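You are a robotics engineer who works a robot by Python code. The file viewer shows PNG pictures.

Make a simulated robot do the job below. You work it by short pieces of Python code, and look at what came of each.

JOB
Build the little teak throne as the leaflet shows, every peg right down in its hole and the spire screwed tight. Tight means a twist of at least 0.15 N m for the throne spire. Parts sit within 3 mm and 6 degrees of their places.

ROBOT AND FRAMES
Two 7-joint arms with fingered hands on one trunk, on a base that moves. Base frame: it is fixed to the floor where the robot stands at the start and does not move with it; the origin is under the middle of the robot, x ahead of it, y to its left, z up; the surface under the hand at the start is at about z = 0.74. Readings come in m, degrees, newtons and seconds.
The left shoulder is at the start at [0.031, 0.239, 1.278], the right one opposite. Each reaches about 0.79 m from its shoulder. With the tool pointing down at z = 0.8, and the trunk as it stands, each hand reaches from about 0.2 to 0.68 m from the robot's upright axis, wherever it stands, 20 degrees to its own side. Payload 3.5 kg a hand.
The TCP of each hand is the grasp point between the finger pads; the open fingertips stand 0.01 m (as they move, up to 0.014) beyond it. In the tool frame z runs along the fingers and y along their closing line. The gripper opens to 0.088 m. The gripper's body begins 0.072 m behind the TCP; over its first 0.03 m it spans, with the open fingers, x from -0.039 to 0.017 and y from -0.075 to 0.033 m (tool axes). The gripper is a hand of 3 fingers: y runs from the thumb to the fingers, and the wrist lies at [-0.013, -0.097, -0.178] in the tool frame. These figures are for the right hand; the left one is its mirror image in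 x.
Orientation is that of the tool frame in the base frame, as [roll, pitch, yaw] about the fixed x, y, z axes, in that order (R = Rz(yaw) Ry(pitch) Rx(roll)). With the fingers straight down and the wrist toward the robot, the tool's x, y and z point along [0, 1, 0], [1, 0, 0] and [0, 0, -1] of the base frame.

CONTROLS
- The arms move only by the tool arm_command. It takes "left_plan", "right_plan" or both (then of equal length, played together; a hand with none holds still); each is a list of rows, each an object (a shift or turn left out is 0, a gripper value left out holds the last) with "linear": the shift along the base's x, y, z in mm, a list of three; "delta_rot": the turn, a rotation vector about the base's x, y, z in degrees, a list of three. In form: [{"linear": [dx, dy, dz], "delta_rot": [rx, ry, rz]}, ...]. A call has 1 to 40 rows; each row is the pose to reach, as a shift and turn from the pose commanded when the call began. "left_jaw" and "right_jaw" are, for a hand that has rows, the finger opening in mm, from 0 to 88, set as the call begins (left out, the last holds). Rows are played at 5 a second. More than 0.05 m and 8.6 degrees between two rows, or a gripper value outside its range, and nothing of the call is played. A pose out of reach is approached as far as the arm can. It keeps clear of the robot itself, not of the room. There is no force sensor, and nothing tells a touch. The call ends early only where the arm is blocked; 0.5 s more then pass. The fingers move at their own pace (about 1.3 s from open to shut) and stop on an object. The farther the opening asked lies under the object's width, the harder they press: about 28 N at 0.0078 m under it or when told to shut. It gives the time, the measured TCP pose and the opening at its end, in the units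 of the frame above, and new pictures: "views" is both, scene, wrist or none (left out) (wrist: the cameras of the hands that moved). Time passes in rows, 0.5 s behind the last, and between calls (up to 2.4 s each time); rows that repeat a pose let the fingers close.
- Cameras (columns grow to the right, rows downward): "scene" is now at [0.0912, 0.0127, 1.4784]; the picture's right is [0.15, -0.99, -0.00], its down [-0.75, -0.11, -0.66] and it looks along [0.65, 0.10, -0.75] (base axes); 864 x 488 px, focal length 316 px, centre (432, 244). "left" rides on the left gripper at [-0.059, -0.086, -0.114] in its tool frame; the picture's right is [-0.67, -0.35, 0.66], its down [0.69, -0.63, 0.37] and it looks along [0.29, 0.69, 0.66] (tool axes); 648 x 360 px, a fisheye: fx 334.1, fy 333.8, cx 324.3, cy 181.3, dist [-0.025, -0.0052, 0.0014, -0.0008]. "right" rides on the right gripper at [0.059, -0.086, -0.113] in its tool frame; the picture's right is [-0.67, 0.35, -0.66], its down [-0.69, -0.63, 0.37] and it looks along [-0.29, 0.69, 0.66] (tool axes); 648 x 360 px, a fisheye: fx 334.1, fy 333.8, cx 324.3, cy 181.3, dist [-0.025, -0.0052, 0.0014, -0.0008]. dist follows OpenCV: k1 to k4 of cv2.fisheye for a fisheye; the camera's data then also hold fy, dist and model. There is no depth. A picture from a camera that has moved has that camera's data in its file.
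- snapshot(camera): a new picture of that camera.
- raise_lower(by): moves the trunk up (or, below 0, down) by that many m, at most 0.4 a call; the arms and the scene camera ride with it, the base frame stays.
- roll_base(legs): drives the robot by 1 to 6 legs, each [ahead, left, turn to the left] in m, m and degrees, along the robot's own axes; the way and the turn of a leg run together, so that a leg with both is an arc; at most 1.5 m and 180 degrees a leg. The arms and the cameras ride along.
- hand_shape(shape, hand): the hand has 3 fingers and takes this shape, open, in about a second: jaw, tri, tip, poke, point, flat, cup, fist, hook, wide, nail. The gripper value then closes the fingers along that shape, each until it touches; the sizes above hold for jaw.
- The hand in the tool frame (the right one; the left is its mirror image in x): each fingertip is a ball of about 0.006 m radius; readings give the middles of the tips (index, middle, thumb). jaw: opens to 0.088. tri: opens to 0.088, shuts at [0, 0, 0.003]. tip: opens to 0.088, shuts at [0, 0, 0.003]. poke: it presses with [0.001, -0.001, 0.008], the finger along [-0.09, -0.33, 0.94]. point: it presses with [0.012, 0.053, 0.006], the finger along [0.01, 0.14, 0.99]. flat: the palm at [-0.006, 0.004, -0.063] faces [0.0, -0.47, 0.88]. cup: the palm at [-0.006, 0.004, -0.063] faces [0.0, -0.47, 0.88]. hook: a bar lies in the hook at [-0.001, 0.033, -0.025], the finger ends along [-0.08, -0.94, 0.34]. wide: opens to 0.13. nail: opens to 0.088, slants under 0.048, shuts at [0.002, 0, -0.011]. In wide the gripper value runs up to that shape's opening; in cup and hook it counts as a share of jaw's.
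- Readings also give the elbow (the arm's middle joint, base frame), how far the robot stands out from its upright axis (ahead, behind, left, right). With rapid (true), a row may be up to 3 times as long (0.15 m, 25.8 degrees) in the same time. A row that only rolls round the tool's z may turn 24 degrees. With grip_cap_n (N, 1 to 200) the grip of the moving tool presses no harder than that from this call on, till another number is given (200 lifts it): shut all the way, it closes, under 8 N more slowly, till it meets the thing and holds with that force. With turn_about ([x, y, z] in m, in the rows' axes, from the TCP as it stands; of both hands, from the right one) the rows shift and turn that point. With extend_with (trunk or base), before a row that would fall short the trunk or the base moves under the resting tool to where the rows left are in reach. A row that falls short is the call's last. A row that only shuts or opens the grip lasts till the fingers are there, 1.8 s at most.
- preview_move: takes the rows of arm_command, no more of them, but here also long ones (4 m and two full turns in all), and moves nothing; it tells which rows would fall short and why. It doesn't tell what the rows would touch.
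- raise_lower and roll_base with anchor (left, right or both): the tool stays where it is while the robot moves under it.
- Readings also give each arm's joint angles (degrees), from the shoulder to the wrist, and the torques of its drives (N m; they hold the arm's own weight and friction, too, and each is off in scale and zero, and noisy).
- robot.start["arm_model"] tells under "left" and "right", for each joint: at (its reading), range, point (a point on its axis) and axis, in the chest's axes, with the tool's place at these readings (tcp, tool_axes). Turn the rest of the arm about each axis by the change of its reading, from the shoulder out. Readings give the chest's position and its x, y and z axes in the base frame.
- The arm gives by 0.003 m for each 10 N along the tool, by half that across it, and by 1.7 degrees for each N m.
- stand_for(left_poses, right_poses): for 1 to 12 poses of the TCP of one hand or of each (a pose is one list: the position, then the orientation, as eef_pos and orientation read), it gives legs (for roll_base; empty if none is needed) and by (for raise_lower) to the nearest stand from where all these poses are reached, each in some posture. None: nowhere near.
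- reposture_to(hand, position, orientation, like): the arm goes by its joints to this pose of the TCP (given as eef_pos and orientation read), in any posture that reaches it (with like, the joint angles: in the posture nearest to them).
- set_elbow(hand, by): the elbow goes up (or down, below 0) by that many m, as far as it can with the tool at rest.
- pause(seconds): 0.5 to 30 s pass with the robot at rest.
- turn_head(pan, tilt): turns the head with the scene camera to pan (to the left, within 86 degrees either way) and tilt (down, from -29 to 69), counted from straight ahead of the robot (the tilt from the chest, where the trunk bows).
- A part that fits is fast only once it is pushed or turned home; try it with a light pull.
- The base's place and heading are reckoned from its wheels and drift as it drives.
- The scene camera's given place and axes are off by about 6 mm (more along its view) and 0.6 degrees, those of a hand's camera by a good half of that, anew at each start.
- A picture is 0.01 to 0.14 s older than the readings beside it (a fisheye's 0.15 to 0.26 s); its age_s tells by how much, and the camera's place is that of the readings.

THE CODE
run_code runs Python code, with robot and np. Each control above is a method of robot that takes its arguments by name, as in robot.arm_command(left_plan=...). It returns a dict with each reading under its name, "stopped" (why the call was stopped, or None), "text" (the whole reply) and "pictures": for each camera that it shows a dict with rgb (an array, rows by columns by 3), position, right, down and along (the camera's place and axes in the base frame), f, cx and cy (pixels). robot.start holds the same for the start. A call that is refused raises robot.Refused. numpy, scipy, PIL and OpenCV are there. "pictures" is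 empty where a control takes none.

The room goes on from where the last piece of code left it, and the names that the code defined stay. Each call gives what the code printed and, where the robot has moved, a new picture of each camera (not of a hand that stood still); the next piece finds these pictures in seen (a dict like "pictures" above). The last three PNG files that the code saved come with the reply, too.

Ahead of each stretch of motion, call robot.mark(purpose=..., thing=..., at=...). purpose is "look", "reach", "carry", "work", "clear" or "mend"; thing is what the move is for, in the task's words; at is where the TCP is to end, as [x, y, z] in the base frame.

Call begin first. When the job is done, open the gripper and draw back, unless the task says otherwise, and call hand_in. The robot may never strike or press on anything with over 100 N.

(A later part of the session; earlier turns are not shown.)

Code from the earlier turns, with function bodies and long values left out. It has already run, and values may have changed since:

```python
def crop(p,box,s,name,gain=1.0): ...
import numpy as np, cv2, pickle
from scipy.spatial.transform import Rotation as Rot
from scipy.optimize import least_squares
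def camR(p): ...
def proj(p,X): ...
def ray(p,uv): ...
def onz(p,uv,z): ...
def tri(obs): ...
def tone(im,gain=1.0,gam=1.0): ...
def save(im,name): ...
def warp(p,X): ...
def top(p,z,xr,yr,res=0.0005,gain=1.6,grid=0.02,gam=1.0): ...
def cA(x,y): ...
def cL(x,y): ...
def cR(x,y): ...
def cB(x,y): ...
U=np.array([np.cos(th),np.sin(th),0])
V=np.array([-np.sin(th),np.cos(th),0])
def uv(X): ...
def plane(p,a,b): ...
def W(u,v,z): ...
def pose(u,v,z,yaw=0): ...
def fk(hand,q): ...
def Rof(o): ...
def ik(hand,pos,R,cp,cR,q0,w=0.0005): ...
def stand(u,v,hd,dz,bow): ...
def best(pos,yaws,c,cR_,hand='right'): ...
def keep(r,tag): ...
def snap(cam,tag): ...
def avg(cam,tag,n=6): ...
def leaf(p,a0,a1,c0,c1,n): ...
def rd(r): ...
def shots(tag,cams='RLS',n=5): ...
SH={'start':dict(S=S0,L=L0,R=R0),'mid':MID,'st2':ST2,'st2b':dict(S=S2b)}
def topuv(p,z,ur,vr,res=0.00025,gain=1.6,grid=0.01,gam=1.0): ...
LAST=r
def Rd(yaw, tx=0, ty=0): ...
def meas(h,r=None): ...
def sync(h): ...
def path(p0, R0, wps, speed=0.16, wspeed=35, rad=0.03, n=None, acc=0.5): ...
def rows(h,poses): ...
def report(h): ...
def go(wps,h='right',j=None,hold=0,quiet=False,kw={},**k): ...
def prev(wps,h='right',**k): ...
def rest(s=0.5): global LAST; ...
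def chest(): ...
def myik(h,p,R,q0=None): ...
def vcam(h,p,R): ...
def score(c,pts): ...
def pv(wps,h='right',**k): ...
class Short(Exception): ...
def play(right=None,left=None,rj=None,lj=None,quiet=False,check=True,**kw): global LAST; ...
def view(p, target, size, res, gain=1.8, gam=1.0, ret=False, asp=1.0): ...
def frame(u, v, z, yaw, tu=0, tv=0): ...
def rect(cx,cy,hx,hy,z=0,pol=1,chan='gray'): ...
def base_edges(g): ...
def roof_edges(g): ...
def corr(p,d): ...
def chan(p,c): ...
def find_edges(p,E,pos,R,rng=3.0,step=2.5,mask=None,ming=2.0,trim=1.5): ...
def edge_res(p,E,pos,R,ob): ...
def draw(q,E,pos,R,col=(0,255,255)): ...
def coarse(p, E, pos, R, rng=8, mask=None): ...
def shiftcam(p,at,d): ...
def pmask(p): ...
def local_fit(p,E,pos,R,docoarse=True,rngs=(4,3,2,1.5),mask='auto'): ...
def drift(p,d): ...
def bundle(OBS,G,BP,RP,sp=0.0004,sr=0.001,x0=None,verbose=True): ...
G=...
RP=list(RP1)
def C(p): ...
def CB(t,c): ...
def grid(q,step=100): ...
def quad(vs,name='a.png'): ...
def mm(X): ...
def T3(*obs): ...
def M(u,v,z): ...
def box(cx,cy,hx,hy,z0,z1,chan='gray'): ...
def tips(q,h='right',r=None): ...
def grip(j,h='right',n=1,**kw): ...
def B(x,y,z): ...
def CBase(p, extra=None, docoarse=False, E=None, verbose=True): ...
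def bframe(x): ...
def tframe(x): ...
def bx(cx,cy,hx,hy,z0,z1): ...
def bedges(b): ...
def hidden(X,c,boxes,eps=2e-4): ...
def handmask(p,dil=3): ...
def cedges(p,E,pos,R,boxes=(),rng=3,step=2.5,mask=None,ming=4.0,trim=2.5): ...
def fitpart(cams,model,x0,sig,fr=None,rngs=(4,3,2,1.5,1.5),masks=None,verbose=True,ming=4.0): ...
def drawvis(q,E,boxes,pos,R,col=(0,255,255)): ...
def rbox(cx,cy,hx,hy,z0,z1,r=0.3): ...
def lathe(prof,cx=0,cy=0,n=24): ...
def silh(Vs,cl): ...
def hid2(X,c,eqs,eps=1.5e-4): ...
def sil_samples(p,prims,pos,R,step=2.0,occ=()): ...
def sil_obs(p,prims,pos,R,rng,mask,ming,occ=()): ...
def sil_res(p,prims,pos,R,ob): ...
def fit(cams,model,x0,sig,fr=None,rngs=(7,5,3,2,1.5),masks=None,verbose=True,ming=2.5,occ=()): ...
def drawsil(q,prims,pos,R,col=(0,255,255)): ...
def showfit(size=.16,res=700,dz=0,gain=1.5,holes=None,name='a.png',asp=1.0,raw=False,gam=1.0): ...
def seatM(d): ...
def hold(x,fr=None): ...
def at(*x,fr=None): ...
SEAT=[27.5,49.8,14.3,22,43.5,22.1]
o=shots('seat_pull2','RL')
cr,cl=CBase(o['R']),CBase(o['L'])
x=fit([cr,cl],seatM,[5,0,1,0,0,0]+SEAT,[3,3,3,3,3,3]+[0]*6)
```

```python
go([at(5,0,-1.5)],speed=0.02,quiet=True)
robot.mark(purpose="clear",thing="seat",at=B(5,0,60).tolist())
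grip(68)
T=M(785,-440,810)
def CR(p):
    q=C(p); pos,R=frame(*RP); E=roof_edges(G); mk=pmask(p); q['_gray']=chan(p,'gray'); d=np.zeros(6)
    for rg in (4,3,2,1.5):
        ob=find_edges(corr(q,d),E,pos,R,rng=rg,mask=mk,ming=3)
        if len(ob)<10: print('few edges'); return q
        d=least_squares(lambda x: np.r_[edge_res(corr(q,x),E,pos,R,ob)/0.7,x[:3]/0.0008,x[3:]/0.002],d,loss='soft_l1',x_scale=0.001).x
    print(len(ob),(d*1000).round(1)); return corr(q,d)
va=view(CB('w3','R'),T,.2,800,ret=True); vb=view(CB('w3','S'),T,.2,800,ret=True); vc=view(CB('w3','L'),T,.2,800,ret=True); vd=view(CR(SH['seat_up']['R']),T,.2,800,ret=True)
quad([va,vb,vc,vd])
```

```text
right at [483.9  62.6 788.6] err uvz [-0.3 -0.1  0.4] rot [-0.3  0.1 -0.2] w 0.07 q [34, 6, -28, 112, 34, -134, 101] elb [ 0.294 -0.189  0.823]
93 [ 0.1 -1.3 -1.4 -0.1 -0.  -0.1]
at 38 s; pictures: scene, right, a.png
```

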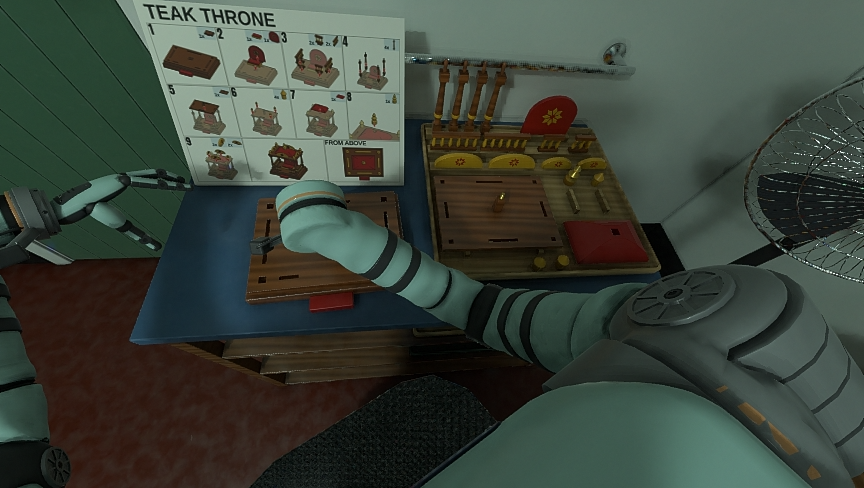

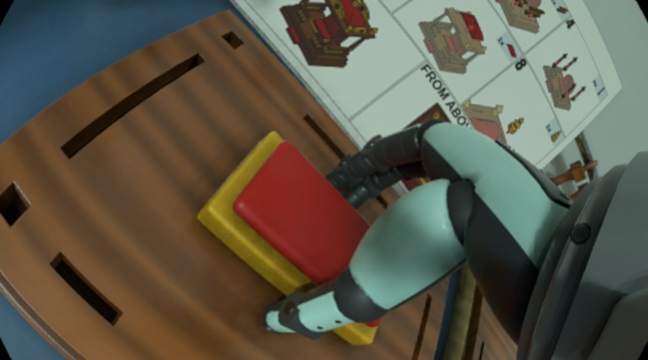

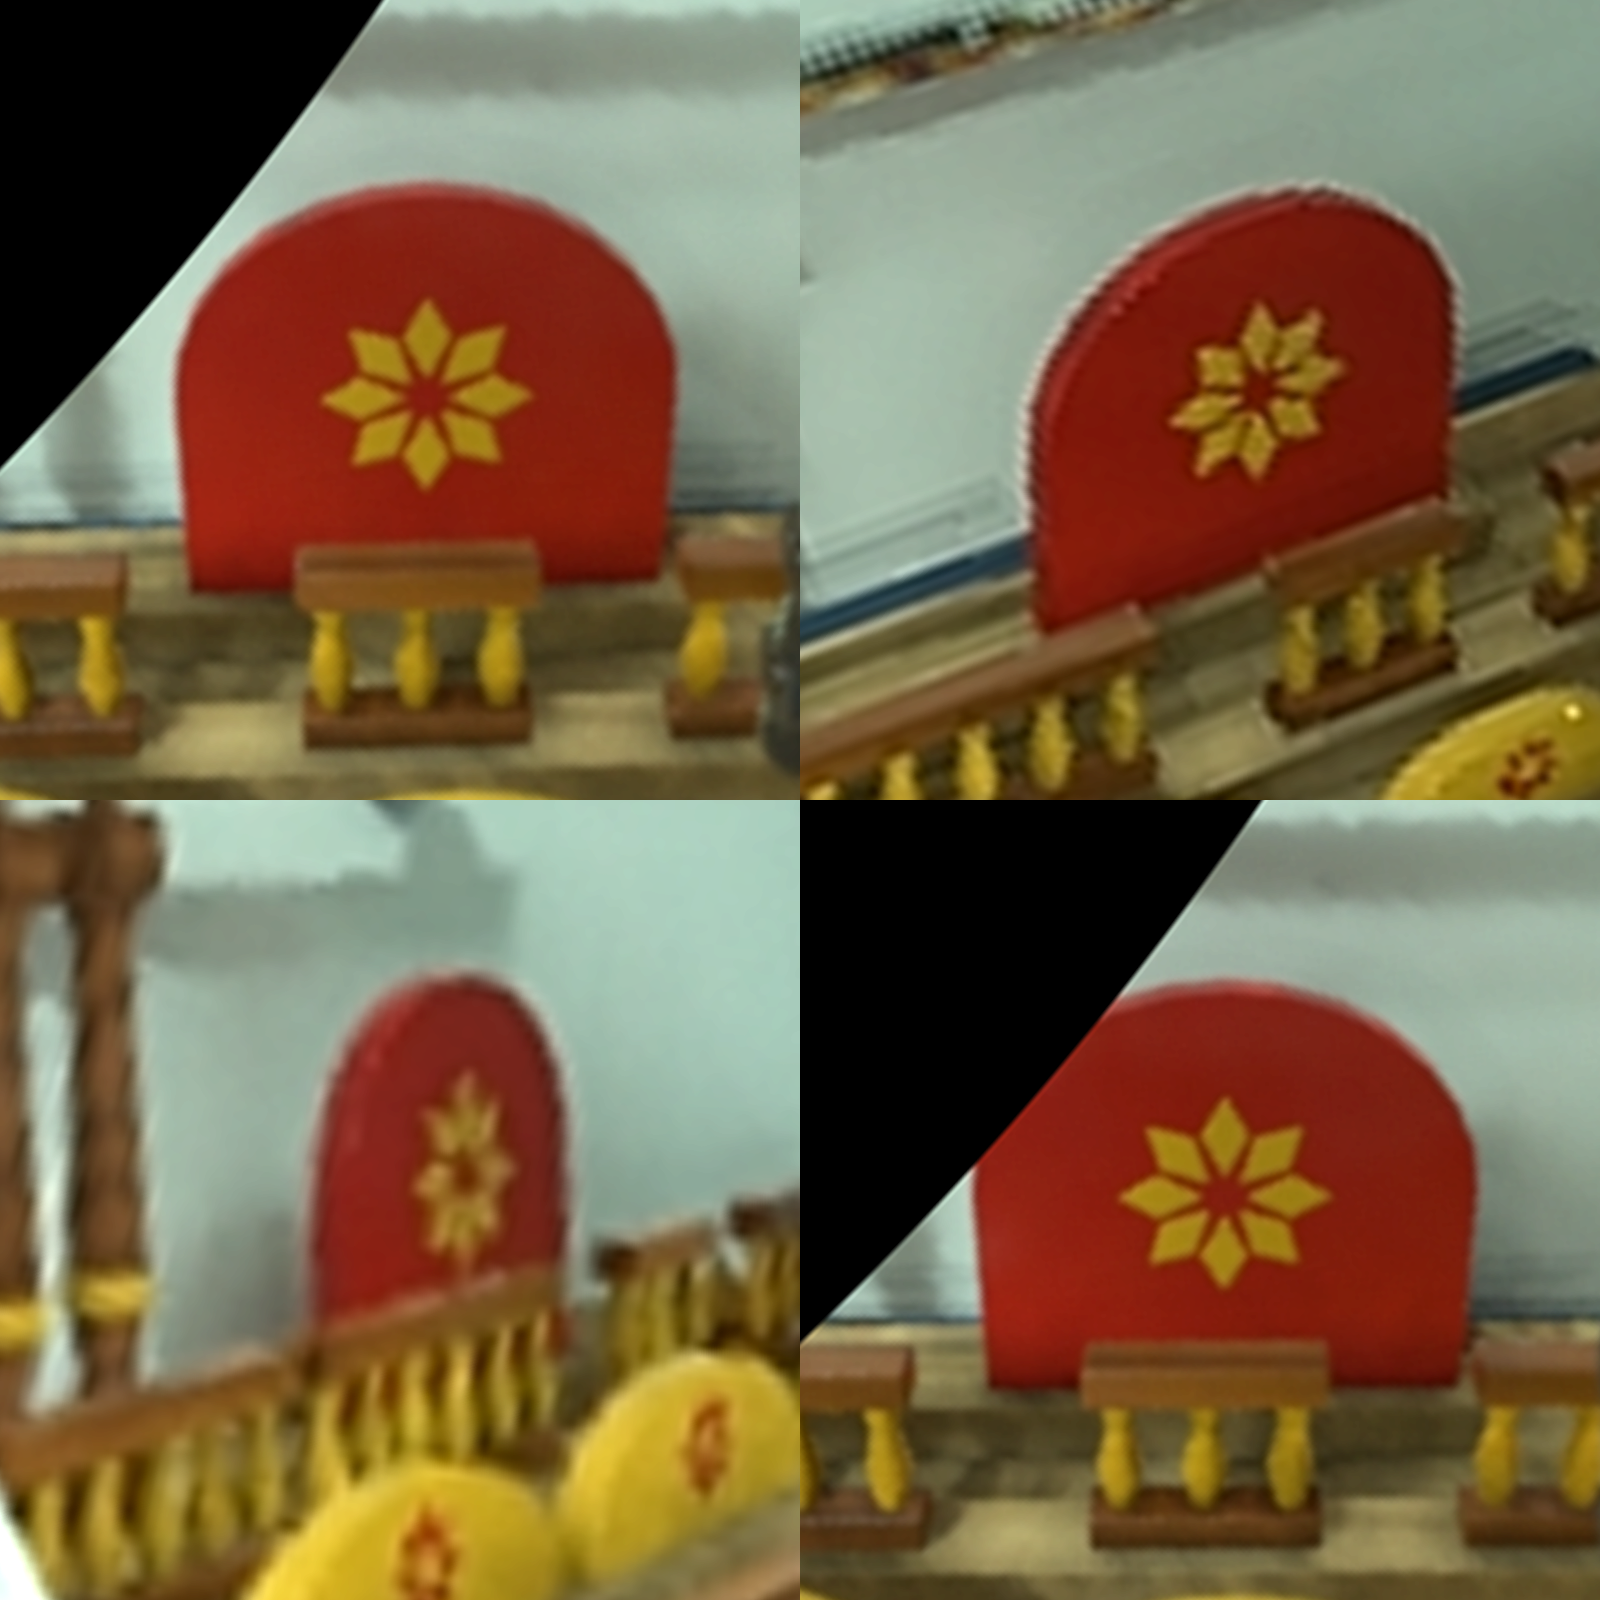

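```python
def plate(ht,hw,zs,zt,n=16):
    a=np.linspace(0,np.pi,2*n+1); yz=np.r_[[[hw,0]],np.c_[hw*np.cos(a),zs+(zt-zs)*np.sin(a)],[[-hw,0]]]
    return np.concatenate([np.c_[np.full(len(yz),s*ht),yz] for s in(-1,1)])/1000
def flower(x,zc,R,ch):
    out=[]
    for k in range(8):
        a=k*np.pi/4; e=np.array([np.cos(a),np.sin(a)]); t=np.array([-e[1],e[0]]); P=np.array([e*R*0.19,e*R*0.58+t*R*0.2,e*R,e*R*0.58-t*R*0.2])+[0,zc]
        out.append((np.concatenate([np.c_[np.full(4,xx),P] for xx in(x,x+np.sign(x)*0.3)])/1000,ch))
    return out
def backM(d): return [(plate(d[0],d[1],d[2],d[3]),'r')]+flower(-d[0],d[4],d[5],'y')
T3((va,(427,396)),(vb,(1258,392)),(vc,(466,1172)),(vd,(1225,1196)))
T3((va,(190,592)),(vd,(988,1388)),(vb,(1036,640)))
csu=CR(SH['seat_up']['R'])
x=fit([CB('w3','R'),CB('w3','S'),CB('w3','L'),csu],backM,[779,-447,762,-1.3,0,0,4,60,55,108,53,25],[4,4,4,2,.5,2,1,3,10,6,5,2],fr=tframe,masks=[None]*4)
showfit(size=.18,res=400,dz=50); BK=x
# wall rail
def plane(p,a,b):
    n=np.cross(ray(p,a),ray(p,b)); n/=np.linalg.norm(n); return n,n@p['position']
n1,d1=plane(CB('w3','S'),(520,65),(620,69.5)); n2,d2=plane(CB('w3','R'),(437,8),(503,104)); n3,d3=plane(CB('w2','R'),(435,62),(490,128))
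for vv in (-0.25,-0.5):
    for (na,da),(nb,db) in [((n1,d1),(n2,d2)),((n1,d1),(n3,d3))]: print('rail',uv(np.linalg.solve(np.array([na,nb,V]),[da,db,vv])))
print('mount',uv(tri([(CB('w3','S'),(616,53)),(CB('w3','R'),(503,73)),(CB('start','S'),(541,151)),(CB('start','R'),(370,42))])[0]))
print('end',uv(tri([(CB('w3','S'),(634,70)),(CB('w3','R'),(510,114)),(CB('start','S'),(555,163)),(CB('start','R'),(374,64))])[0]))
```

```text
[ 769.3 -445.7  818.6] [ 0.1  0.2 -0.4  0.   0.  -0.5  0.   0. ]
[ 774.8 -385.3  761.7] [-0.1 -0.2  0.2 -0.1  0.1  0.6]
93 [ 0.1 -1.3 -1.4 -0.1 -0.  -0.1]
fit [773.22, -445.74, 764.39, -1.34, -0.2, -0.05, 4.19, 59.76, 53.33, 104.63, 54.23, 27.24] 
 sd [0.6, 0.1, 0.39, 0.21, 0.11, 0.5, 0.35, 0.12, 0.51, 0.48, 0.34, 0.14] [(328, 0.11), (149, 0.31), (74, 0.59), (312, 0.13)]
rail [ 0.796 -0.25   0.922]
rail [ 0.845 -0.25   0.894]
rail [ 0.79  -0.5    0.925]
rail [ 0.746 -0.5    0.95 ]
mount [ 0.831 -0.567  0.939]
end [ 0.777 -0.587  0.93 ]
at 38 s; pictures: a.png
```

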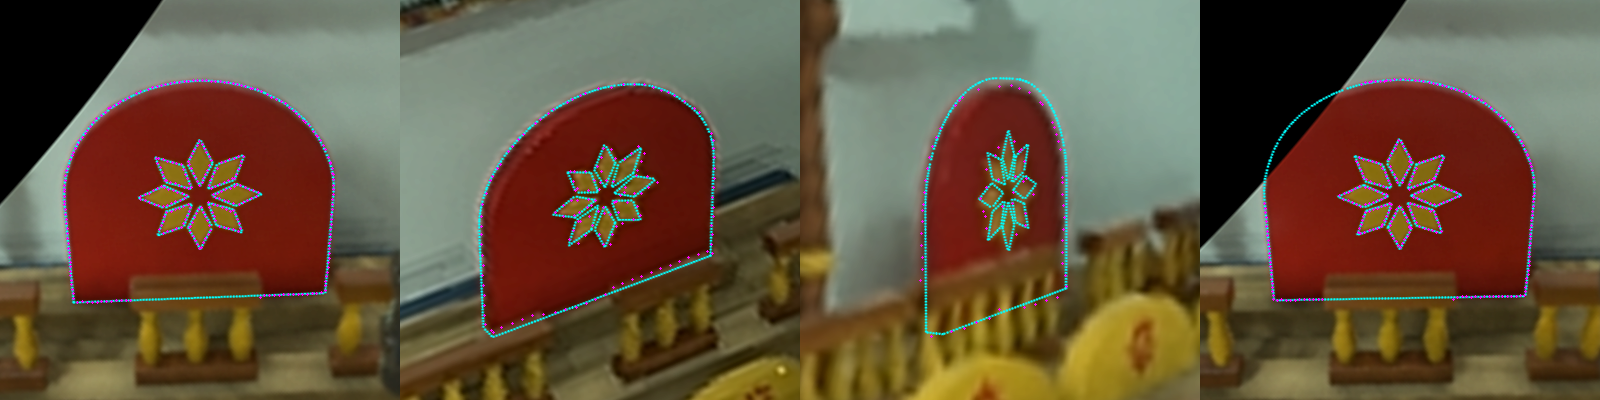

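```python
T=M(800,-560,935)
va=view(CB('w3','R'),T,.16,500,ret=True); vb=view(CB('w3','S'),T,.16,500,ret=True); vc=view(CB('start','R'),T,.16,500,ret=True); vd=view(C(SH['seat_pre']['R']),T,.16,500,ret=True); ve=view(CB('start','S'),T,.16,500,ret=True); vf=view(CB('w3','L'),T,.3,500,ret=True)
save(np.vstack([np.hstack([v['rgb'] for v in (va,vb,vc)]),np.hstack([v['rgb'] for v in (vd,ve,vf)])]),'a.png')
T=M(790,-220,880)
wa=view(CB('w2','R'),T,.25,750,ret=True); wb=view(CB('w3','S'),T,.25,750,ret=True); wc=view(CB('w3','L'),T,.25,750,ret=True); wd=view(CB('start','L'),T,.25,750,ret=True)
quad([wa,wb,wc,wd],'b.png')
```

```text
at 38 s; pictures: a.png, b.png
```

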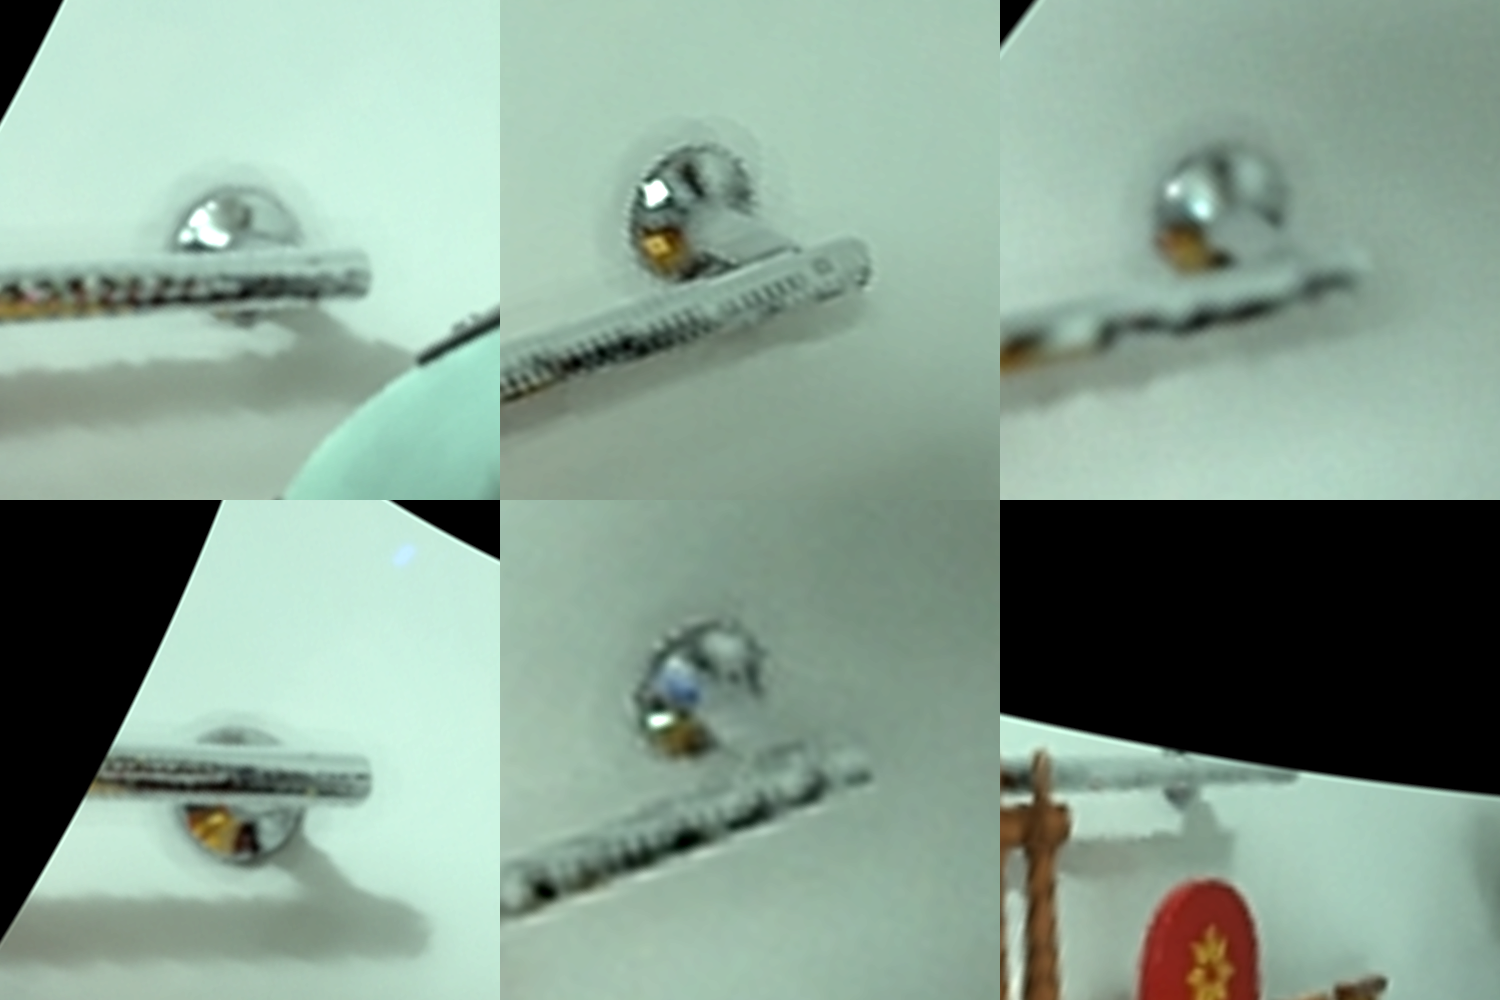

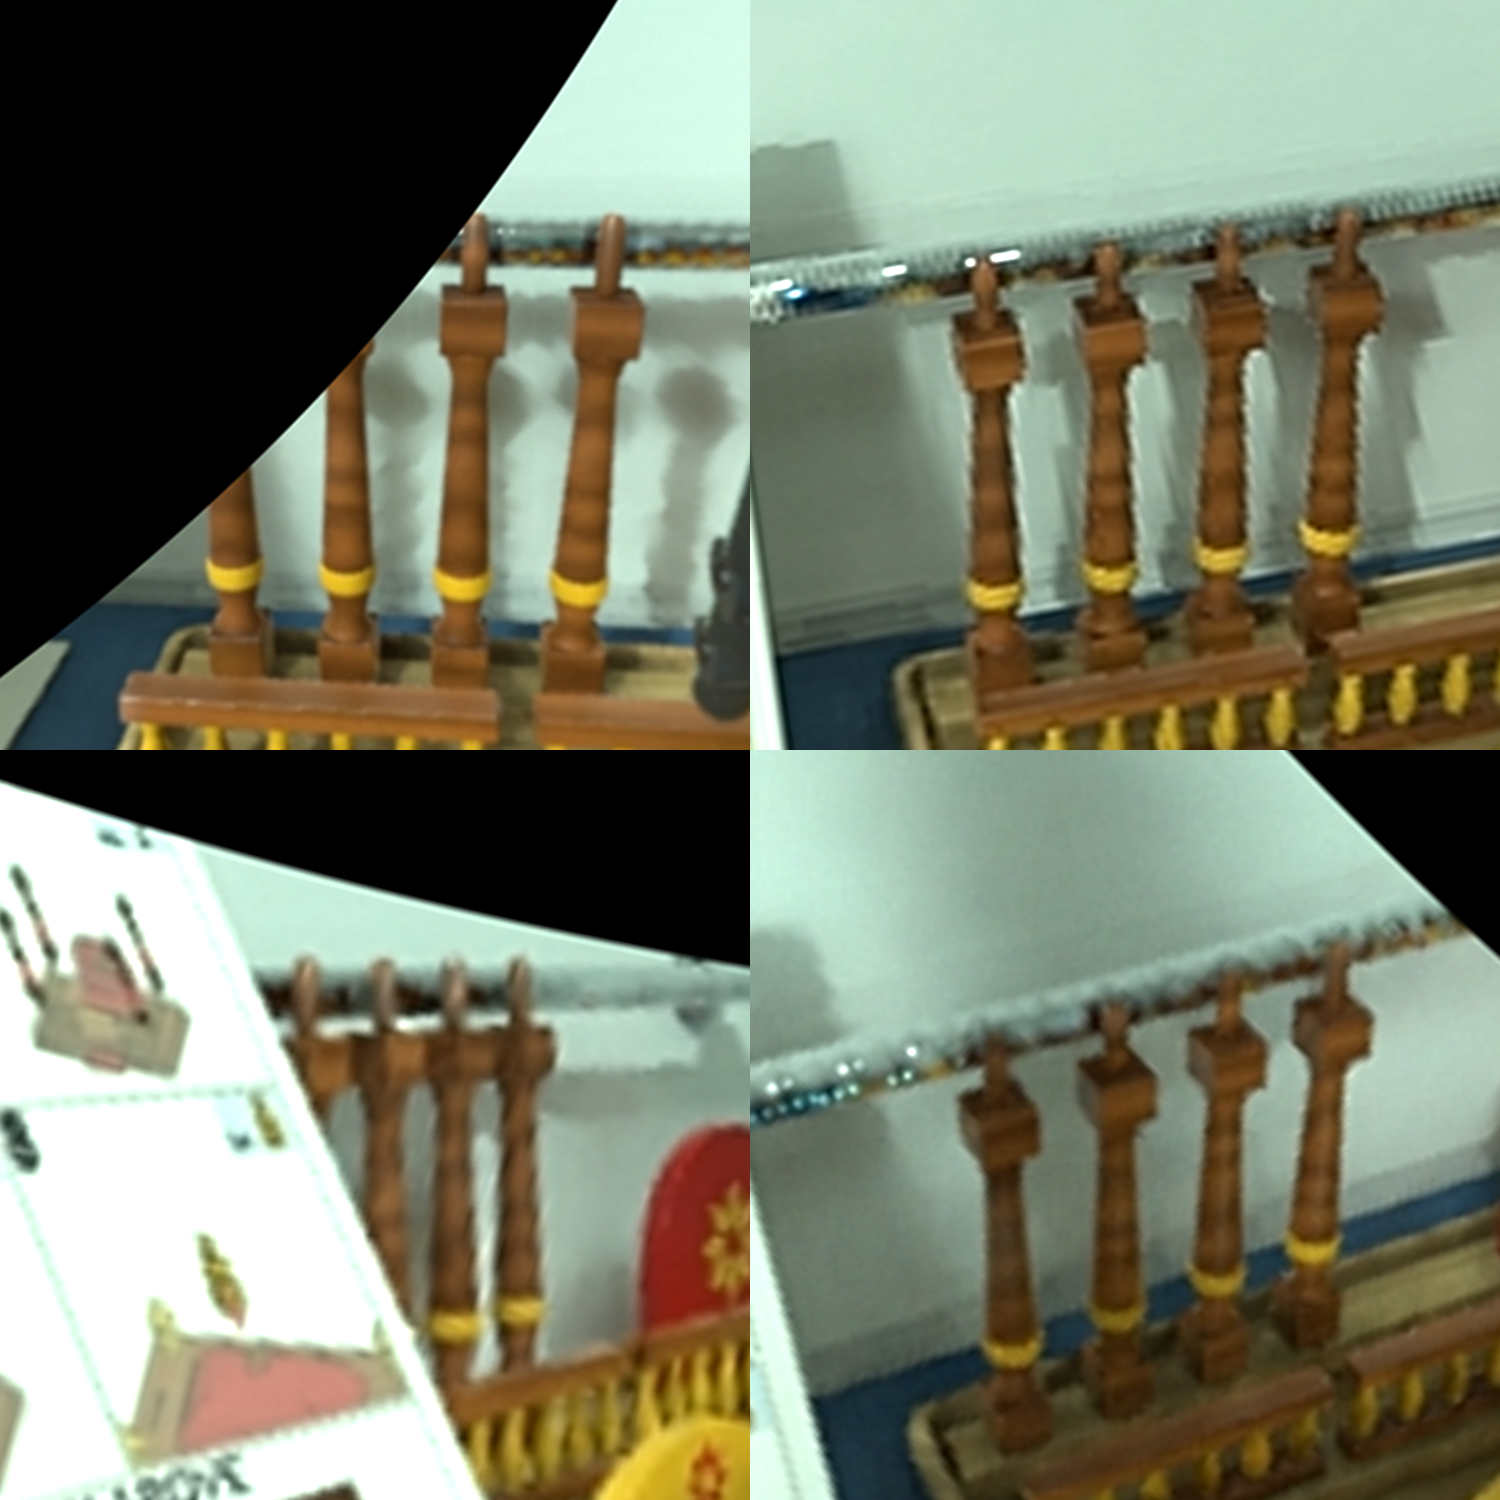

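```python
print('bar end'); E1=T3((va,(370,272)),(vb,(858,262)),(vc,(1362,265)),(vd,(370,778)),(ve,(865,760)))
print('mount'); T3((va,(235,252)),(vb,(690,212)),(vc,(1220,208)),(vd,(240,797)),(ve,(700,688)))
print('tops'); 
T3((wb,(985,262)),(wc,(305,957)),(wd,(992,1035)))
T3((wb,(1107,243)),(wc,(383,959)),(wd,(1113,1003)))
T3((wa,(476,214)),(wb,(1227,226)),(wc,(455,958)),(wd,(1230,972)))
T3((wa,(612,214)),(wb,(1347,209)),(wc,(519,957)),(wd,(1338,943)))
print('rings')
T3((wa,(233,572)),(wb,(995,590)),(wd,(1013,1345)))
T3((wa,(346,577)),(wb,(1110,572)),(wd,(1117,1311)))
T3((wa,(462,582)),(wb,(1222,554)),(wc,(455,1324)),(wd,(1217,1277)))
T3((wa,(579,587)),(wb,(1330,537)),(wc,(520,1308)),(wd,(1314,1245)))
def pl(q,a,b): return plane(q,np.array(a)%750,np.array(b)%750)
Pn=[pl(wa,(520,240),(745,242)),pl(wb,(760,292),(1490,200)),pl(wc,(330,992),(620,990)),pl(wd,(760,1088),(1440,927))]
for vv in(-0.16,-0.22,-0.29):
    A=np.array([p[0] for p in Pn]+[V*10]); b=np.array([p[1] for p in Pn]+[vv*10]); X=np.linalg.lstsq(A,b,rcond=None)[0]; print(mm(X),((A@X-b)*1000).round(1))
```

```text
bar end
[ 787.5 -596.5  926.5] [-0.4  0.8  0.3 -0.5  0.7  0.1 -0.1 -0.4 -0.2 -0.7]
mount
[ 856.5 -578.5  926.1] [ 0.7  1.1 -0.5 -0.2 -0.4  0.2 -0.  -0.9 -0.7 -0.3]
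tops
[ 781.7 -171.7  935.6] [-0.2 -0.4 -0.   0.1  0.1  0.2]
[ 781.2 -211.8  935.4] [ 0.   0.  -0.2 -0.2  0.1  0.1]
[ 779.  -251.   936.3] [ 0.2 -0.1  0.   0.2 -0.1 -0.5 -0.4  0.3]
[ 778.  -290.6  936.9] [ 0.3  0.1 -0.4  0.3 -0.1 -0.6 -0.3  0.2]
rings
[ 778.1 -170.7  808.8] [ 0.1 -0.3  0.   0.2 -0.1  0.4]
[ 777.6 -210.8  808.5] [ 0.1 -0.2 -0.2  0.2  0.   0.2]
[ 777.2 -251.2  808.4] [-0.  -0.3 -0.2  0.1  0.4  0.6  0.1 -0. ]
[ 775.7 -291.2  808.8] [-0.  -0.2  0.   0.   0.5  0.5 -0.2 -0. ]
[ 799.6 -160.   924.2] [-0.7 -0.   0.5  0.3 -0. ]
[ 797.  -220.   924.2] [ 0.1  0.4 -0.1 -0.4  0. ]
[ 793.9 -290.   924.2] [ 1.   1.  -0.9 -1.2  0. ]
at 38 s; pictures: none, as the robot has not moved
```

```python
go([(B(5,0,42),Rd(2.83))],speed=0.08,quiet=True)
robot.mark(purpose="reach",thing="backrest",at=M(773,-485,825).tolist())
go([(M(530,0,832),Rd(0))],j=24,n=5); rest(); o=shots('prof','RLS')
cl=CBase(o['L']); p,R=meas('right')
def toolplane(c,xoff,res=0.00025,yr=(-0.13,0.07),zr=(-0.14,0.02)):
    ys=np.arange(yr[1],yr[0],-res); zs=np.arange(zr[0],zr[1],res)
    X=p+xoff*R[:,0]+ys[None,:,None]*R[:,1]+zs[:,None,None]*R[:,2]
    im=tone(warp(c,X),1.8).copy()
    for y in np.arange(-0.12,0.07,0.01):
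        cc=int(round((yr[1]-y)/res)); cv2.putText(im,'%.0f'%(y*1000),(cc-12,im.shape[0]-4),0,0.35,(0,255,255),1)
        for z in np.arange(-0.13,0.02,0.01):
            rr=int(round((z-zr[0])/res)); cv2.circle(im,(cc,rr),1,(0,255,255),-1); cv2.putText(im,'%.0f'%(z*1000),(0,rr+4),0,0.35,(0,255,255),1)
    return im
print(LAST['right_fingertips']); print(R.T@(cl['position']-p))
save(np.hstack([toolplane(cl,0.005),cv2.resize(view(C(o['S']),p+[0,0,0.08],0.3,640),(640,640))]),'a.png')
```

```text
right at [5.315e+02 8.000e-01 8.334e+02] err uvz [1.5 0.8 1.4] rot [-0.2  0.  -0.3] w 0.0251 q [35, 8, -14, 117, 42, -143, 96] elb [ 0.31  -0.193  0.828]
left n 226 med 0.13 d [-0.6  1.2 -0.  -1.7  0.2 -1.3]
[[0.005, 0.0178, 0.0035], [-0.0096, 0.0179, 0.0039], [-0.0002, -0.0188, 0.002]]
[ 0.35203755 -0.15885061 -0.1045303 ]
at 40 s; pictures: scene, right, a.png
```

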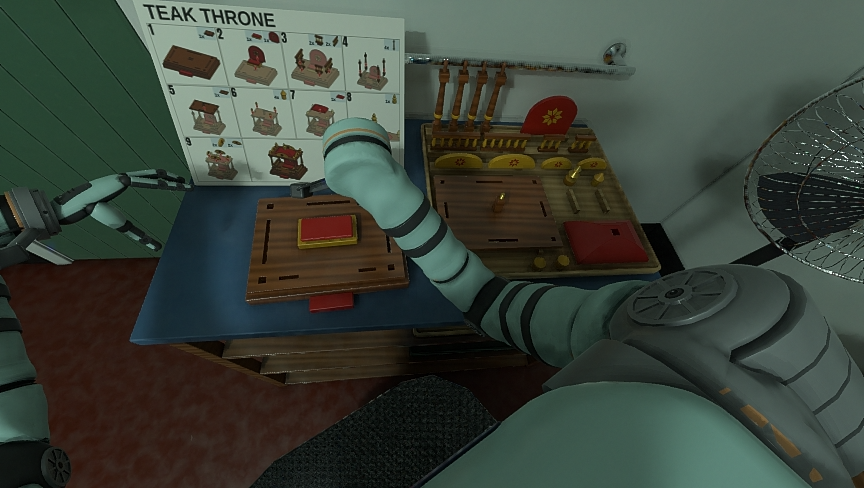

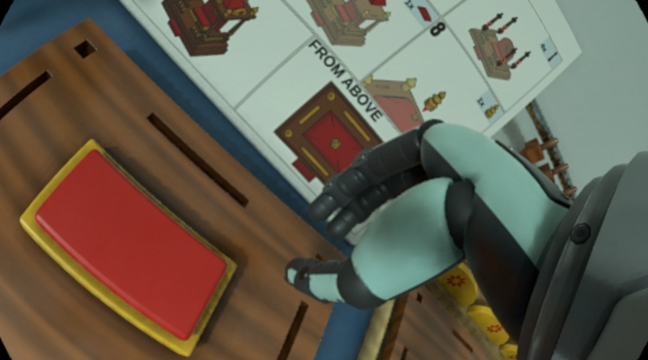

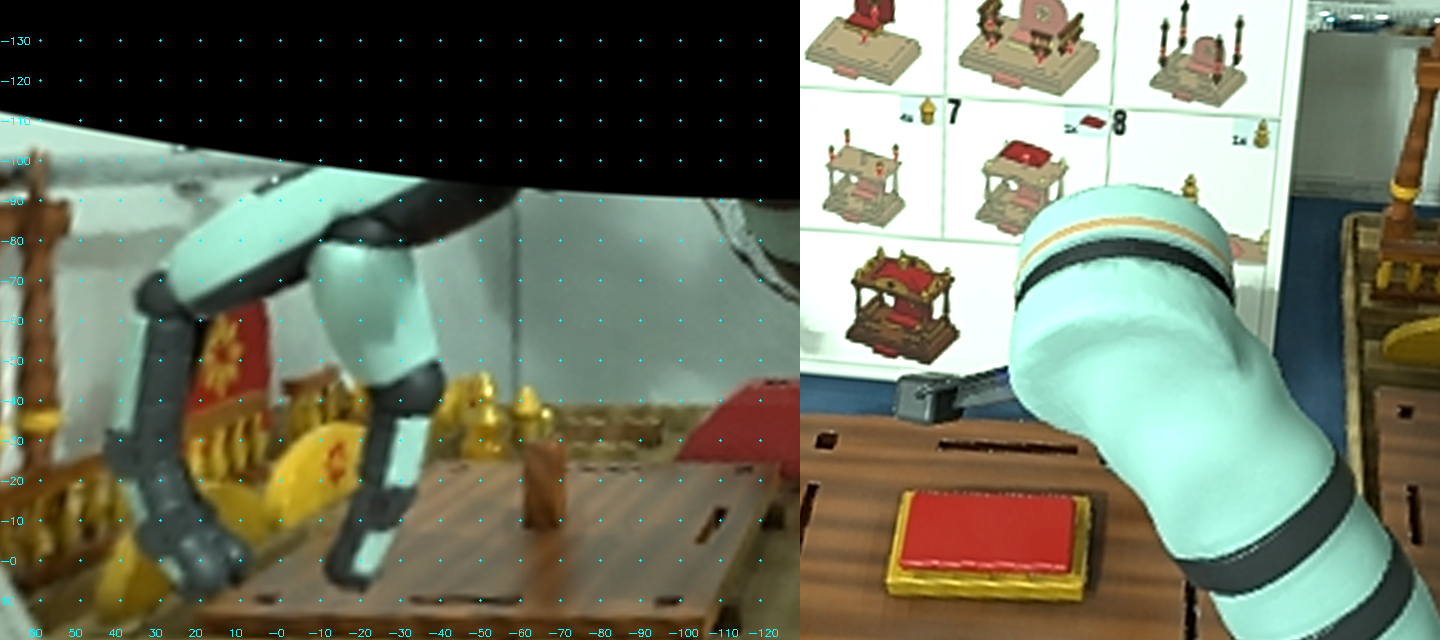

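```python
T=M(700,-400,780)
va=view(CB('w3','R'),T,.34,800,ret=True); vb=view(CB('w3','S'),T,.34,800,ret=True); vc=view(CB('start','R'),T,.34,800,ret=True); vd=view(CB('w2','R'),M(700,-260,780),.3,800,ret=True)
quad([va,vb,vc,vd])
print('fan hub',uv(tri([(CB('start','S'),(775,229)),(CB('start','R'),(470,285))])[0]))
print('fan edge',uv(tri([(CB('start','S'),(654,215)),(CB('w3','S'),(745,195))])[0]), uv(tri([(CB('start','R'),(416,297)),(CB('w3','S'),(790,262))])[0]))
print('fan pole',uv(tri([(CB('w3','L'),(606,30)),(CB('w3','S'),(790,247))])[0]))
```

```text
fan hub [ 0.501 -1.299  0.732]
fan edge [ 0.521 -0.774  0.865] [ 0.471 -1.229  0.559]
fan pole [ 0.399 -0.886  0.785]
at 40 s; pictures: a.png
```

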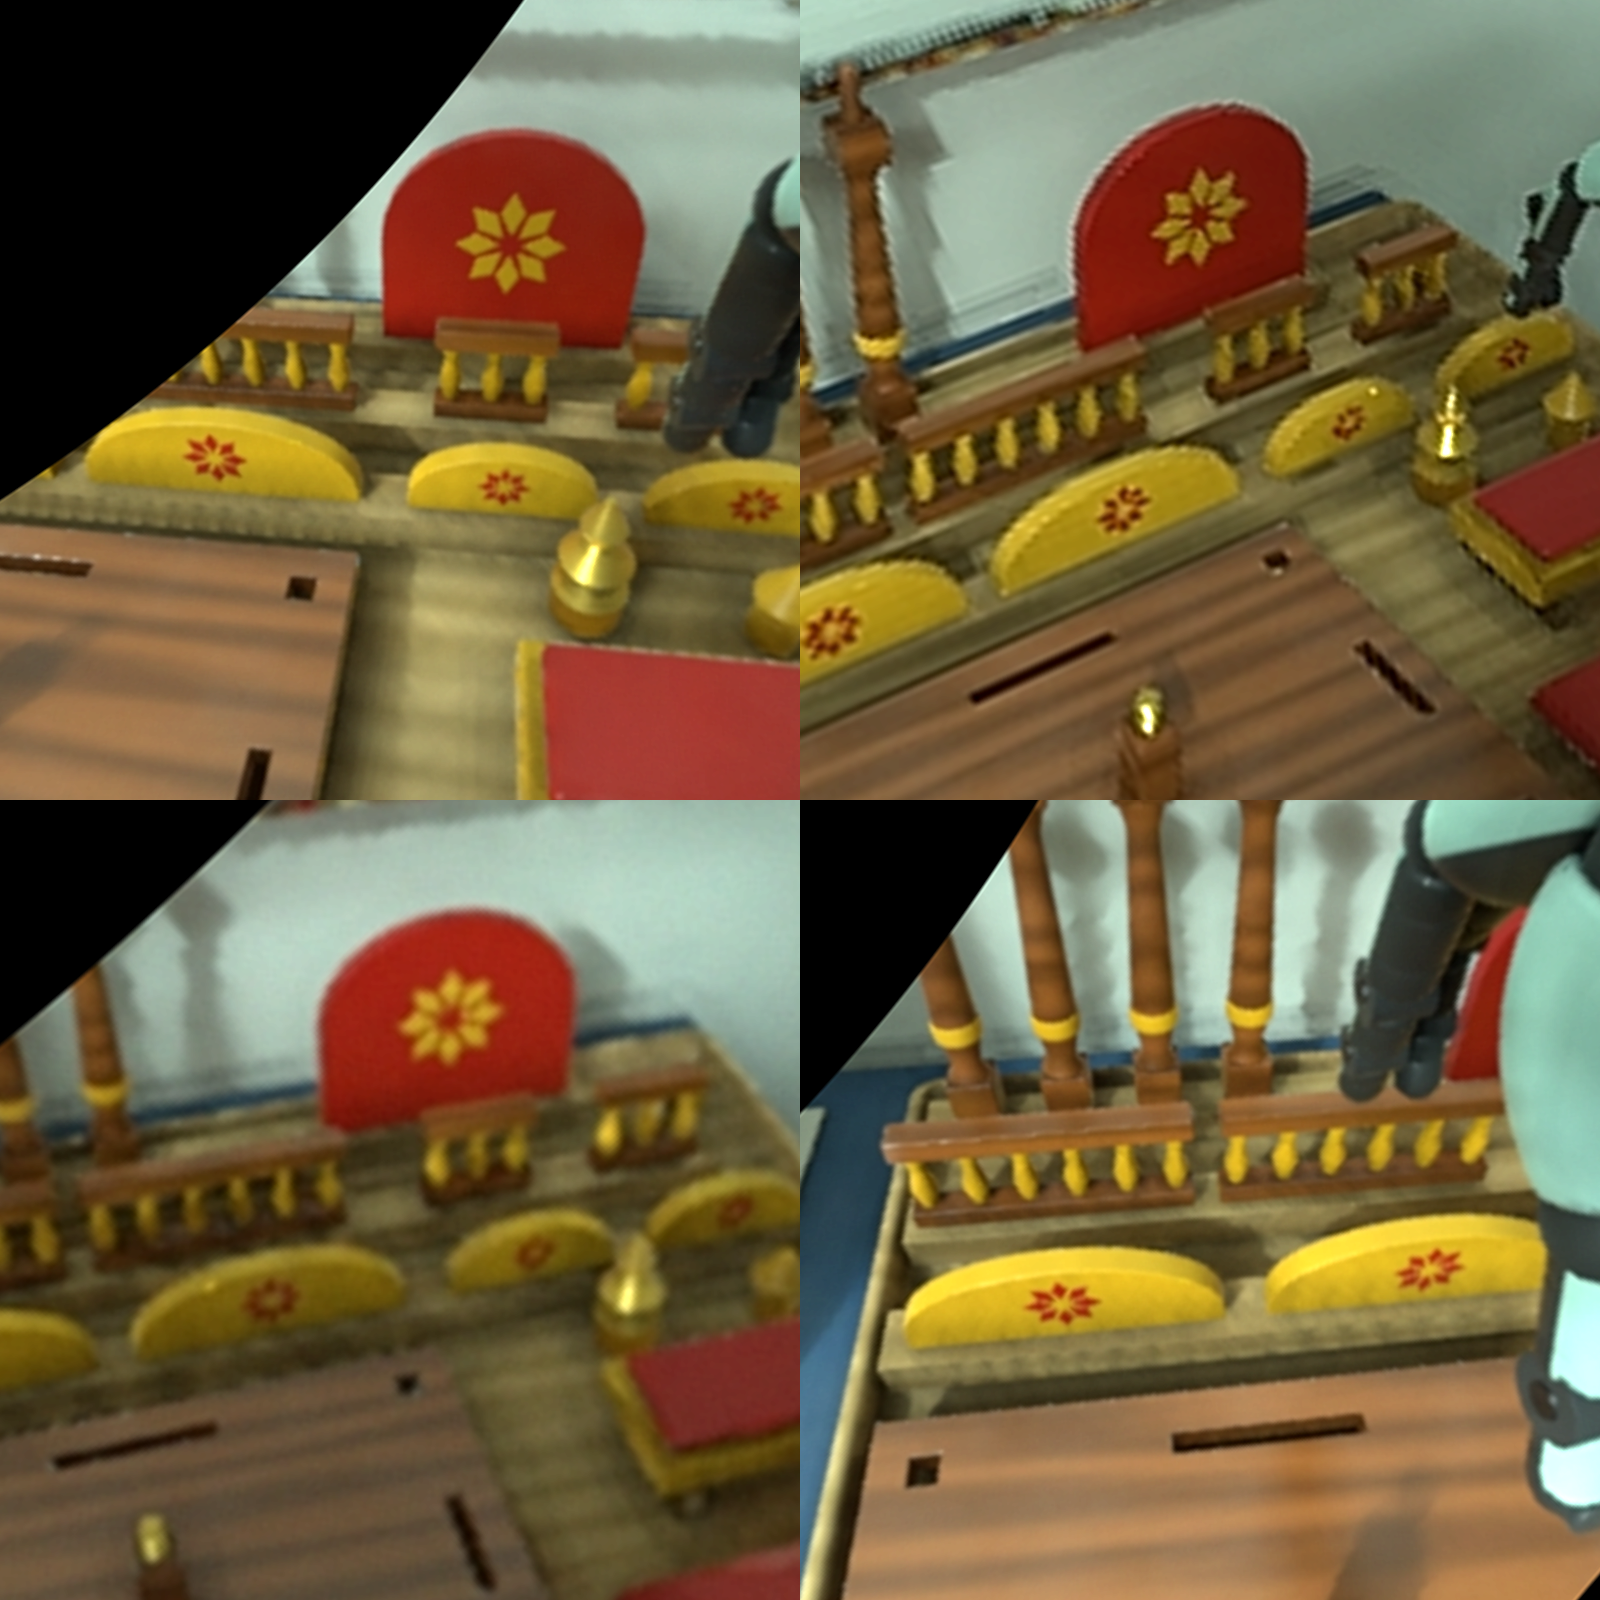

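```python
print('short1 top back L,R; bottom front L,R')
T3((va,(437,319)),(vb,(1206,308)),(vc,(422,1112)))
T3((va,(558,324)),(vb,(1305,278)),(vc,(535,1094)))
T3((va,(435,416)),(vb,(1213,400)),(vc,(424,1204)))
T3((va,(544,421)),(vb,(1311,366)),(vc,(530,1186)))
print('short2'); T3((va,(630,330)),(vb,(1357,254)),(vc,(590,1082))); T3((vb,(1445,227)),(vc,(700,1064))); T3((va,(616,426)),(vb,(1362,345)),(vc,(592,1171)))
print('long2 top back L,R, bottom front L,R')
T3((vb,(900,422)),(vc,(78,1175)),(vd,(1222,1100)))
T3((va,(352,316)),(vb,(1135,338)),(vc,(340,1131)))
T3((vb,(916,523)),(vc,(92,1268)),(vd,(1222,1202)))
T3((va,(356,410)),(vb,(1146,436)),(vc,(345,1222)),(vd,(1484,1182)))
print('crest flowers')
T3((vb,(832,630)),(vd,(1063,1303)))
T3((va,(214,457)),(vb,(1124,507)),(vc,(270,1300)),(vd,(1429,1270)))
T3((va,(503,487)),(vb,(1348,422)),(vc,(534,1253)))
T3((va,(755,505)),(vb,(1513,353)),(vc,(734,1213)))
print('crest bottom corners')
T3((va,(88,483)),(vb,(1003,598)),(vd,(1270,1316))); T3((va,(361,501)),(vb,(1240,492))); T3((va,(408,508)),(vb,(1274,479)))
print('tray back right',mm(onz(vb,(1420-800,200),0.76)),mm(onz(vc,(700,1030-800),0.76)))
```

```text
short1 top back L,R; bottom front L,R
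[ 715.5 -414.4  811.5] [ 0.1 -0.3  0.2  0.4 -0.2  0.3]
[ 710.3 -462.9  814.5] [-0.   0.3  0.3 -0.6 -0.4 -0.1]
[ 711.2 -415.2  763. ] [ 0.1 -0.5  0.1  0.9  0.1  0.3]
[ 704.5 -462.5  768.3] [-0.1  0.1 -0.1  0.1  0.3 -0.3]
short2
[ 714.5 -492.5  810.8] [-0.2 -0.1 -0.4  0.3  0.7  0. ]
[ 713.6 -543.4  809.1] [-0.1 -0.4  0.   0.3]
[ 709.  -494.8  764. ] [-0.1 -0.1 -0.2  0.1  0.4  0.1]
long2 top back L,R, bottom front L,R
[ 718.  -270.7  812.4] [ 0.   0.4 -0.2  0.   0.1 -0.2]
[ 715.9 -378.9  810.6] [ 0.  -0.   0.2  0.2 -0.1 -0.2]
[ 707.1 -269.5  769.7] [ 0.7 -0.   0.3  0.6 -0.4 -0.4]
[ 708.7 -379.3  764.6] [-0.4  0.7  0.3 -0.3  0.6  0.3 -0.2 -0.8]
crest flowers
[ 657.9 -209.1  783.3] [ 0.1  0.1 -0.  -0. ]
[ 654.9 -332.8  783.7] [-0.2  0.3 -0.2  0.3  0.2 -0.1  0.1 -0.3]
[ 651.7 -442.3  780.2] [-0.  -0.   0.   0.1  0.1 -0. ]
[ 651.6 -533.5  778.5] [-0.1  0.1 -0.1  0.1  0.3 -0.4]
crest bottom corners
[ 654.8 -278.8  765.7] [ 0.1 -0.1  0.4 -0.3 -0.3  0.2]
[ 653.5 -388.8  766.2] [ 0.  -0.1  0.1  0.1]
[ 654.3 -407.   763.1] [ 0.  -0.2  0.2  0.4]
tray back right [ 795.5 -600.7  760. ] [ 800.2 -593.6  760. ]
at 40 s; pictures: none, as the robot has not moved
```

```python
def handsph(w):
    # spheres (tool frame, mm): x,y,z,r,tip?
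    S=[]; d=(w-25)/2
    def cap(a,b,ra,rb,tip=0,n=None):
        a=np.array(a,float);b=np.array(b,float); n=n or max(2,int(np.linalg.norm(b-a)/5)+1)
        for t in np.linspace(0,1,n): S.append([*(a+t*(b-a)),ra+t*(rb-ra),tip])
    for x0,x1 in((5,11),(-9.3,-13)):
        t=(x0,18+d,3.5);dip=((3*x0+x1)/4,29+.85*d,-10);pip=((x0+x1)/2,35+.6*d,-28);mcp=(x1,29,-66)
        cap(t,dip,6,7,1);cap(dip,pip,7,8.5);cap(pip,mcp,8.5,8.5)
    t=(0,-19-d,2);ip=(1,-28-.75*d,-13);mcp=(3,-32-.35*d,-43);b=(5,-21,-72)
    cap(t,ip,6,7.5,1);cap(ip,mcp,7.5,9);cap(mcp,b,10,15)
    for x in(-27,-13,0,8):
        cap((x,20,-73),(x,-25,-95),11,13);cap((x,-25,-95),(x,-65,-115),13,16)
    cap((-13,-70,-135),(-13,-97,-178),36,50);cap((20,-82,-128),(59,-88,-122),12,17)
    return np.array(S)
def dbox(P,b,yaw=-1.35):
    c=np.array(b[0]);h=np.array(b[1]); R=Rot.from_euler('z',b[2] if len(b)>2 else yaw,degrees=True).as_matrix(); q=np.abs((P-c)@R)-h
    return np.linalg.norm(np.maximum(q,0),axis=1)+np.minimum(q.max(1),0)
def ub(u,v,hu,hv,z0,z1,yaw=-1.35): return ([u,v,(z0+z1)/2],[hu,hv,(z1-z0)/2],yaw)
OB={'table':ub(580,-110,270,480,700,740),'tray':ub(598,-363,215,228,740,756),'wall':ub(965,-300,100,900,0,2000),
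 'srail1':ub(712,-438.5,5,25,760,812),'srail2':ub(710,-518,5,25,760,812),'lrail2':ub(714,-324.5,5,55,760,812),'lrail1':ub(717,-205,5,55,760,812),
 'crest1':ub(662,-209,4,55,760,802),'crest2':ub(659,-333,4,55,760,802),'crest3':ub(656,-442,4,36,760,795),'crest4':ub(654,-533,4,36,760,795),
 'spire':ub(627,-474.6,12,12,750,805),'fin3':ub(621,-540,10,10,750,785),'stud':ub(536,-268,8,8,760,822),'roof':ub(536,-268,92,122,750,770),'dome':ub(468,-490,50,76,750,790),
 'fin1':ub(418,-332,10,10,750,785),'fin2':ub(417,-378,10,10,750,785),'base':ub(480,64,105,135,740,780.2,2.83),'seat':ub(485,64,28,50,780,803,2.83)}
for i,(u,v) in enumerate([(779.5,-171),(779,-211),(778,-251),(777,-291)]):
    OB['pil%d'%(i+1)]=ub(u,v,10,10,760,914); OB['peg%d'%(i+1)]=ub(u+1,v,4,4,900,937)
UV=np.array([U,V,[0,0,1.]])
def dist_all(P,skip=()):
    D={k:dbox(P,b) for k,b in OB.items() if k not in skip}
    D['bar']=np.where(P[:,1]>-600,np.hypot(P[:,0]-(787.5+(P[:,1]+596.5)*0.026),P[:,2]-925)-8,np.linalg.norm(P-[787.5,-596.5,925],axis=1)-8)
    nl=np.array([-0.254,0,0.154]); nl/=np.linalg.norm(nl); dl=(P-[627,0,743])@nl
    D['leaflet']=np.hypot(np.maximum(dl,0),np.maximum(np.maximum(-85-P[:,1],P[:,1]-345),0))+np.minimum(dl,0)*((P[:,1]>-85)&(P[:,1]<345))
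    return D
def clear(p,R,w,skip=(),extra=None,all=False):
    S=handsph(w); P=(p*1000+S[:,:3]@R.T)@UV.T; D={k:(d-S[:,3]).min() for k,d in dist_all(P,skip).items()}
    if extra: D.update(extra(P,S))
    k=sorted(D,key=D.get)
    return [(a,round(D[a],1)) for a in k[:4]] if all else (D[k[0]],k[0])
def Rb(yaw,beta,alpha=0): return Rd(yaw)@Rot.from_euler('y',beta,degrees=True).as_matrix()@Rot.from_euler('x',alpha,degrees=True).as_matrix()
print('tool z for beta 50',UV@Rb(0,50)[:,2])
def dplate(P):
    y=P[:,1]+445.7; z=P[:,2]-764.4; e=np.where(z>53,(np.hypot(y/60,(z-53)/52)-1)*55,np.abs(y)-60); x=np.abs(P[:,0]-773.2+y*-0.0234)-4
    return np.hypot(np.maximum(e,0),np.maximum(x,0))+np.minimum(np.maximum(e,x),0)
def exb(P,S): 
    return {'plate':(dplate(P)-S[:,3])[S[:,4]==0].min()+2}
sh=np.array(LAST['chest position'])+np.array(LAST['chest axes']).T@np.array([0.0466,-0.24,0.003]); print('shoulder',uv(sh))
out=[]
for v,z in [(-494,815),(-492,825),(-486,835),(-478,843),(-470,850),(-460,855)]:
  for beta in range(30,91,10):
    for psi in range(0,-41,-5):
      for al in (0,10,20):
        R=Rb(-1.35+psi,beta,al); p=M(772.2,v,z)-R[:,2]*0.0035
        c=min(clear(p,R,22,extra=exb),clear(p+[0,0,.016],R,10)); wr=p+R@np.array([-.013,-.097,-.178]); gam=np.degrees(np.arccos(R[:,1]@(Rd(-1.35)[:,1])))
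        if c[0]>3: out.append((np.linalg.norm(wr-sh),gam,c,v,z,beta,psi,al))
for g in (1,11,16,21,26,31):
    for o_ in sorted([o_ for o_ in out if o_[1]<=g])[:3]: print(g,np.round(o_[:2],3),round(o_[2][0],1),o_[2][1],o_[3:])
```

```text
tool z for beta 50 [ 2.13941643e-16  7.66044443e-01 -6.42787610e-01]
shoulder [ 0.172 -0.244  1.094]
1 [0.642 0.   ] 8.0 bar (-494, 815, 40, 0, 0)
1 [0.656 0.   ] 7.4 bar (-492, 825, 50, 0, 0)
1 [0.66 0.  ] 16.7 bar (-494, 815, 50, 0, 0)
11 [ 0.601 10.   ] 4.1 bar (-494, 815, 30, -10, 0)
11 [ 0.616 10.   ] 11.2 bar (-494, 815, 40, -10, 0)
11 [ 0.627 10.   ] 10.7 bar (-492, 825, 50, -10, 0)
16 [ 0.59 15.  ] 5.4 bar (-494, 815, 30, -15, 0)
16 [ 0.599 15.   ] 3.5 bar (-492, 825, 40, -15, 0)
16 [ 0.601 10.   ] 4.1 bar (-494, 815, 30, -10, 0)
21 [ 0.58 20.  ] 6.7 bar (-494, 815, 30, -20, 0)
21 [ 0.586 20.   ] 5.5 bar (-492, 825, 40, -20, 0)
21 [ 0.59 20.  ] 14.2 bar (-494, 815, 40, -20, 0)
26 [ 0.57 25.  ] 8.1 bar (-494, 815, 30, -25, 0)
26 [ 0.574 25.   ] 8.1 bar (-492, 825, 40, -25, 0)
26 [ 0.575 25.   ] 4.7 bar (-470, 850, 60, -25, 0)
31 [ 0.553 30.   ] 5.9 plate (-460, 855, 60, -30, 0)
31 [ 0.558 30.   ] 4.2 bar (-478, 843, 50, -30, 0)
31 [ 0.56 30.  ] 6.7 plate (-470, 850, 60, -30, 0)
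at 40 s; pictures: none, as the robot has not moved
```

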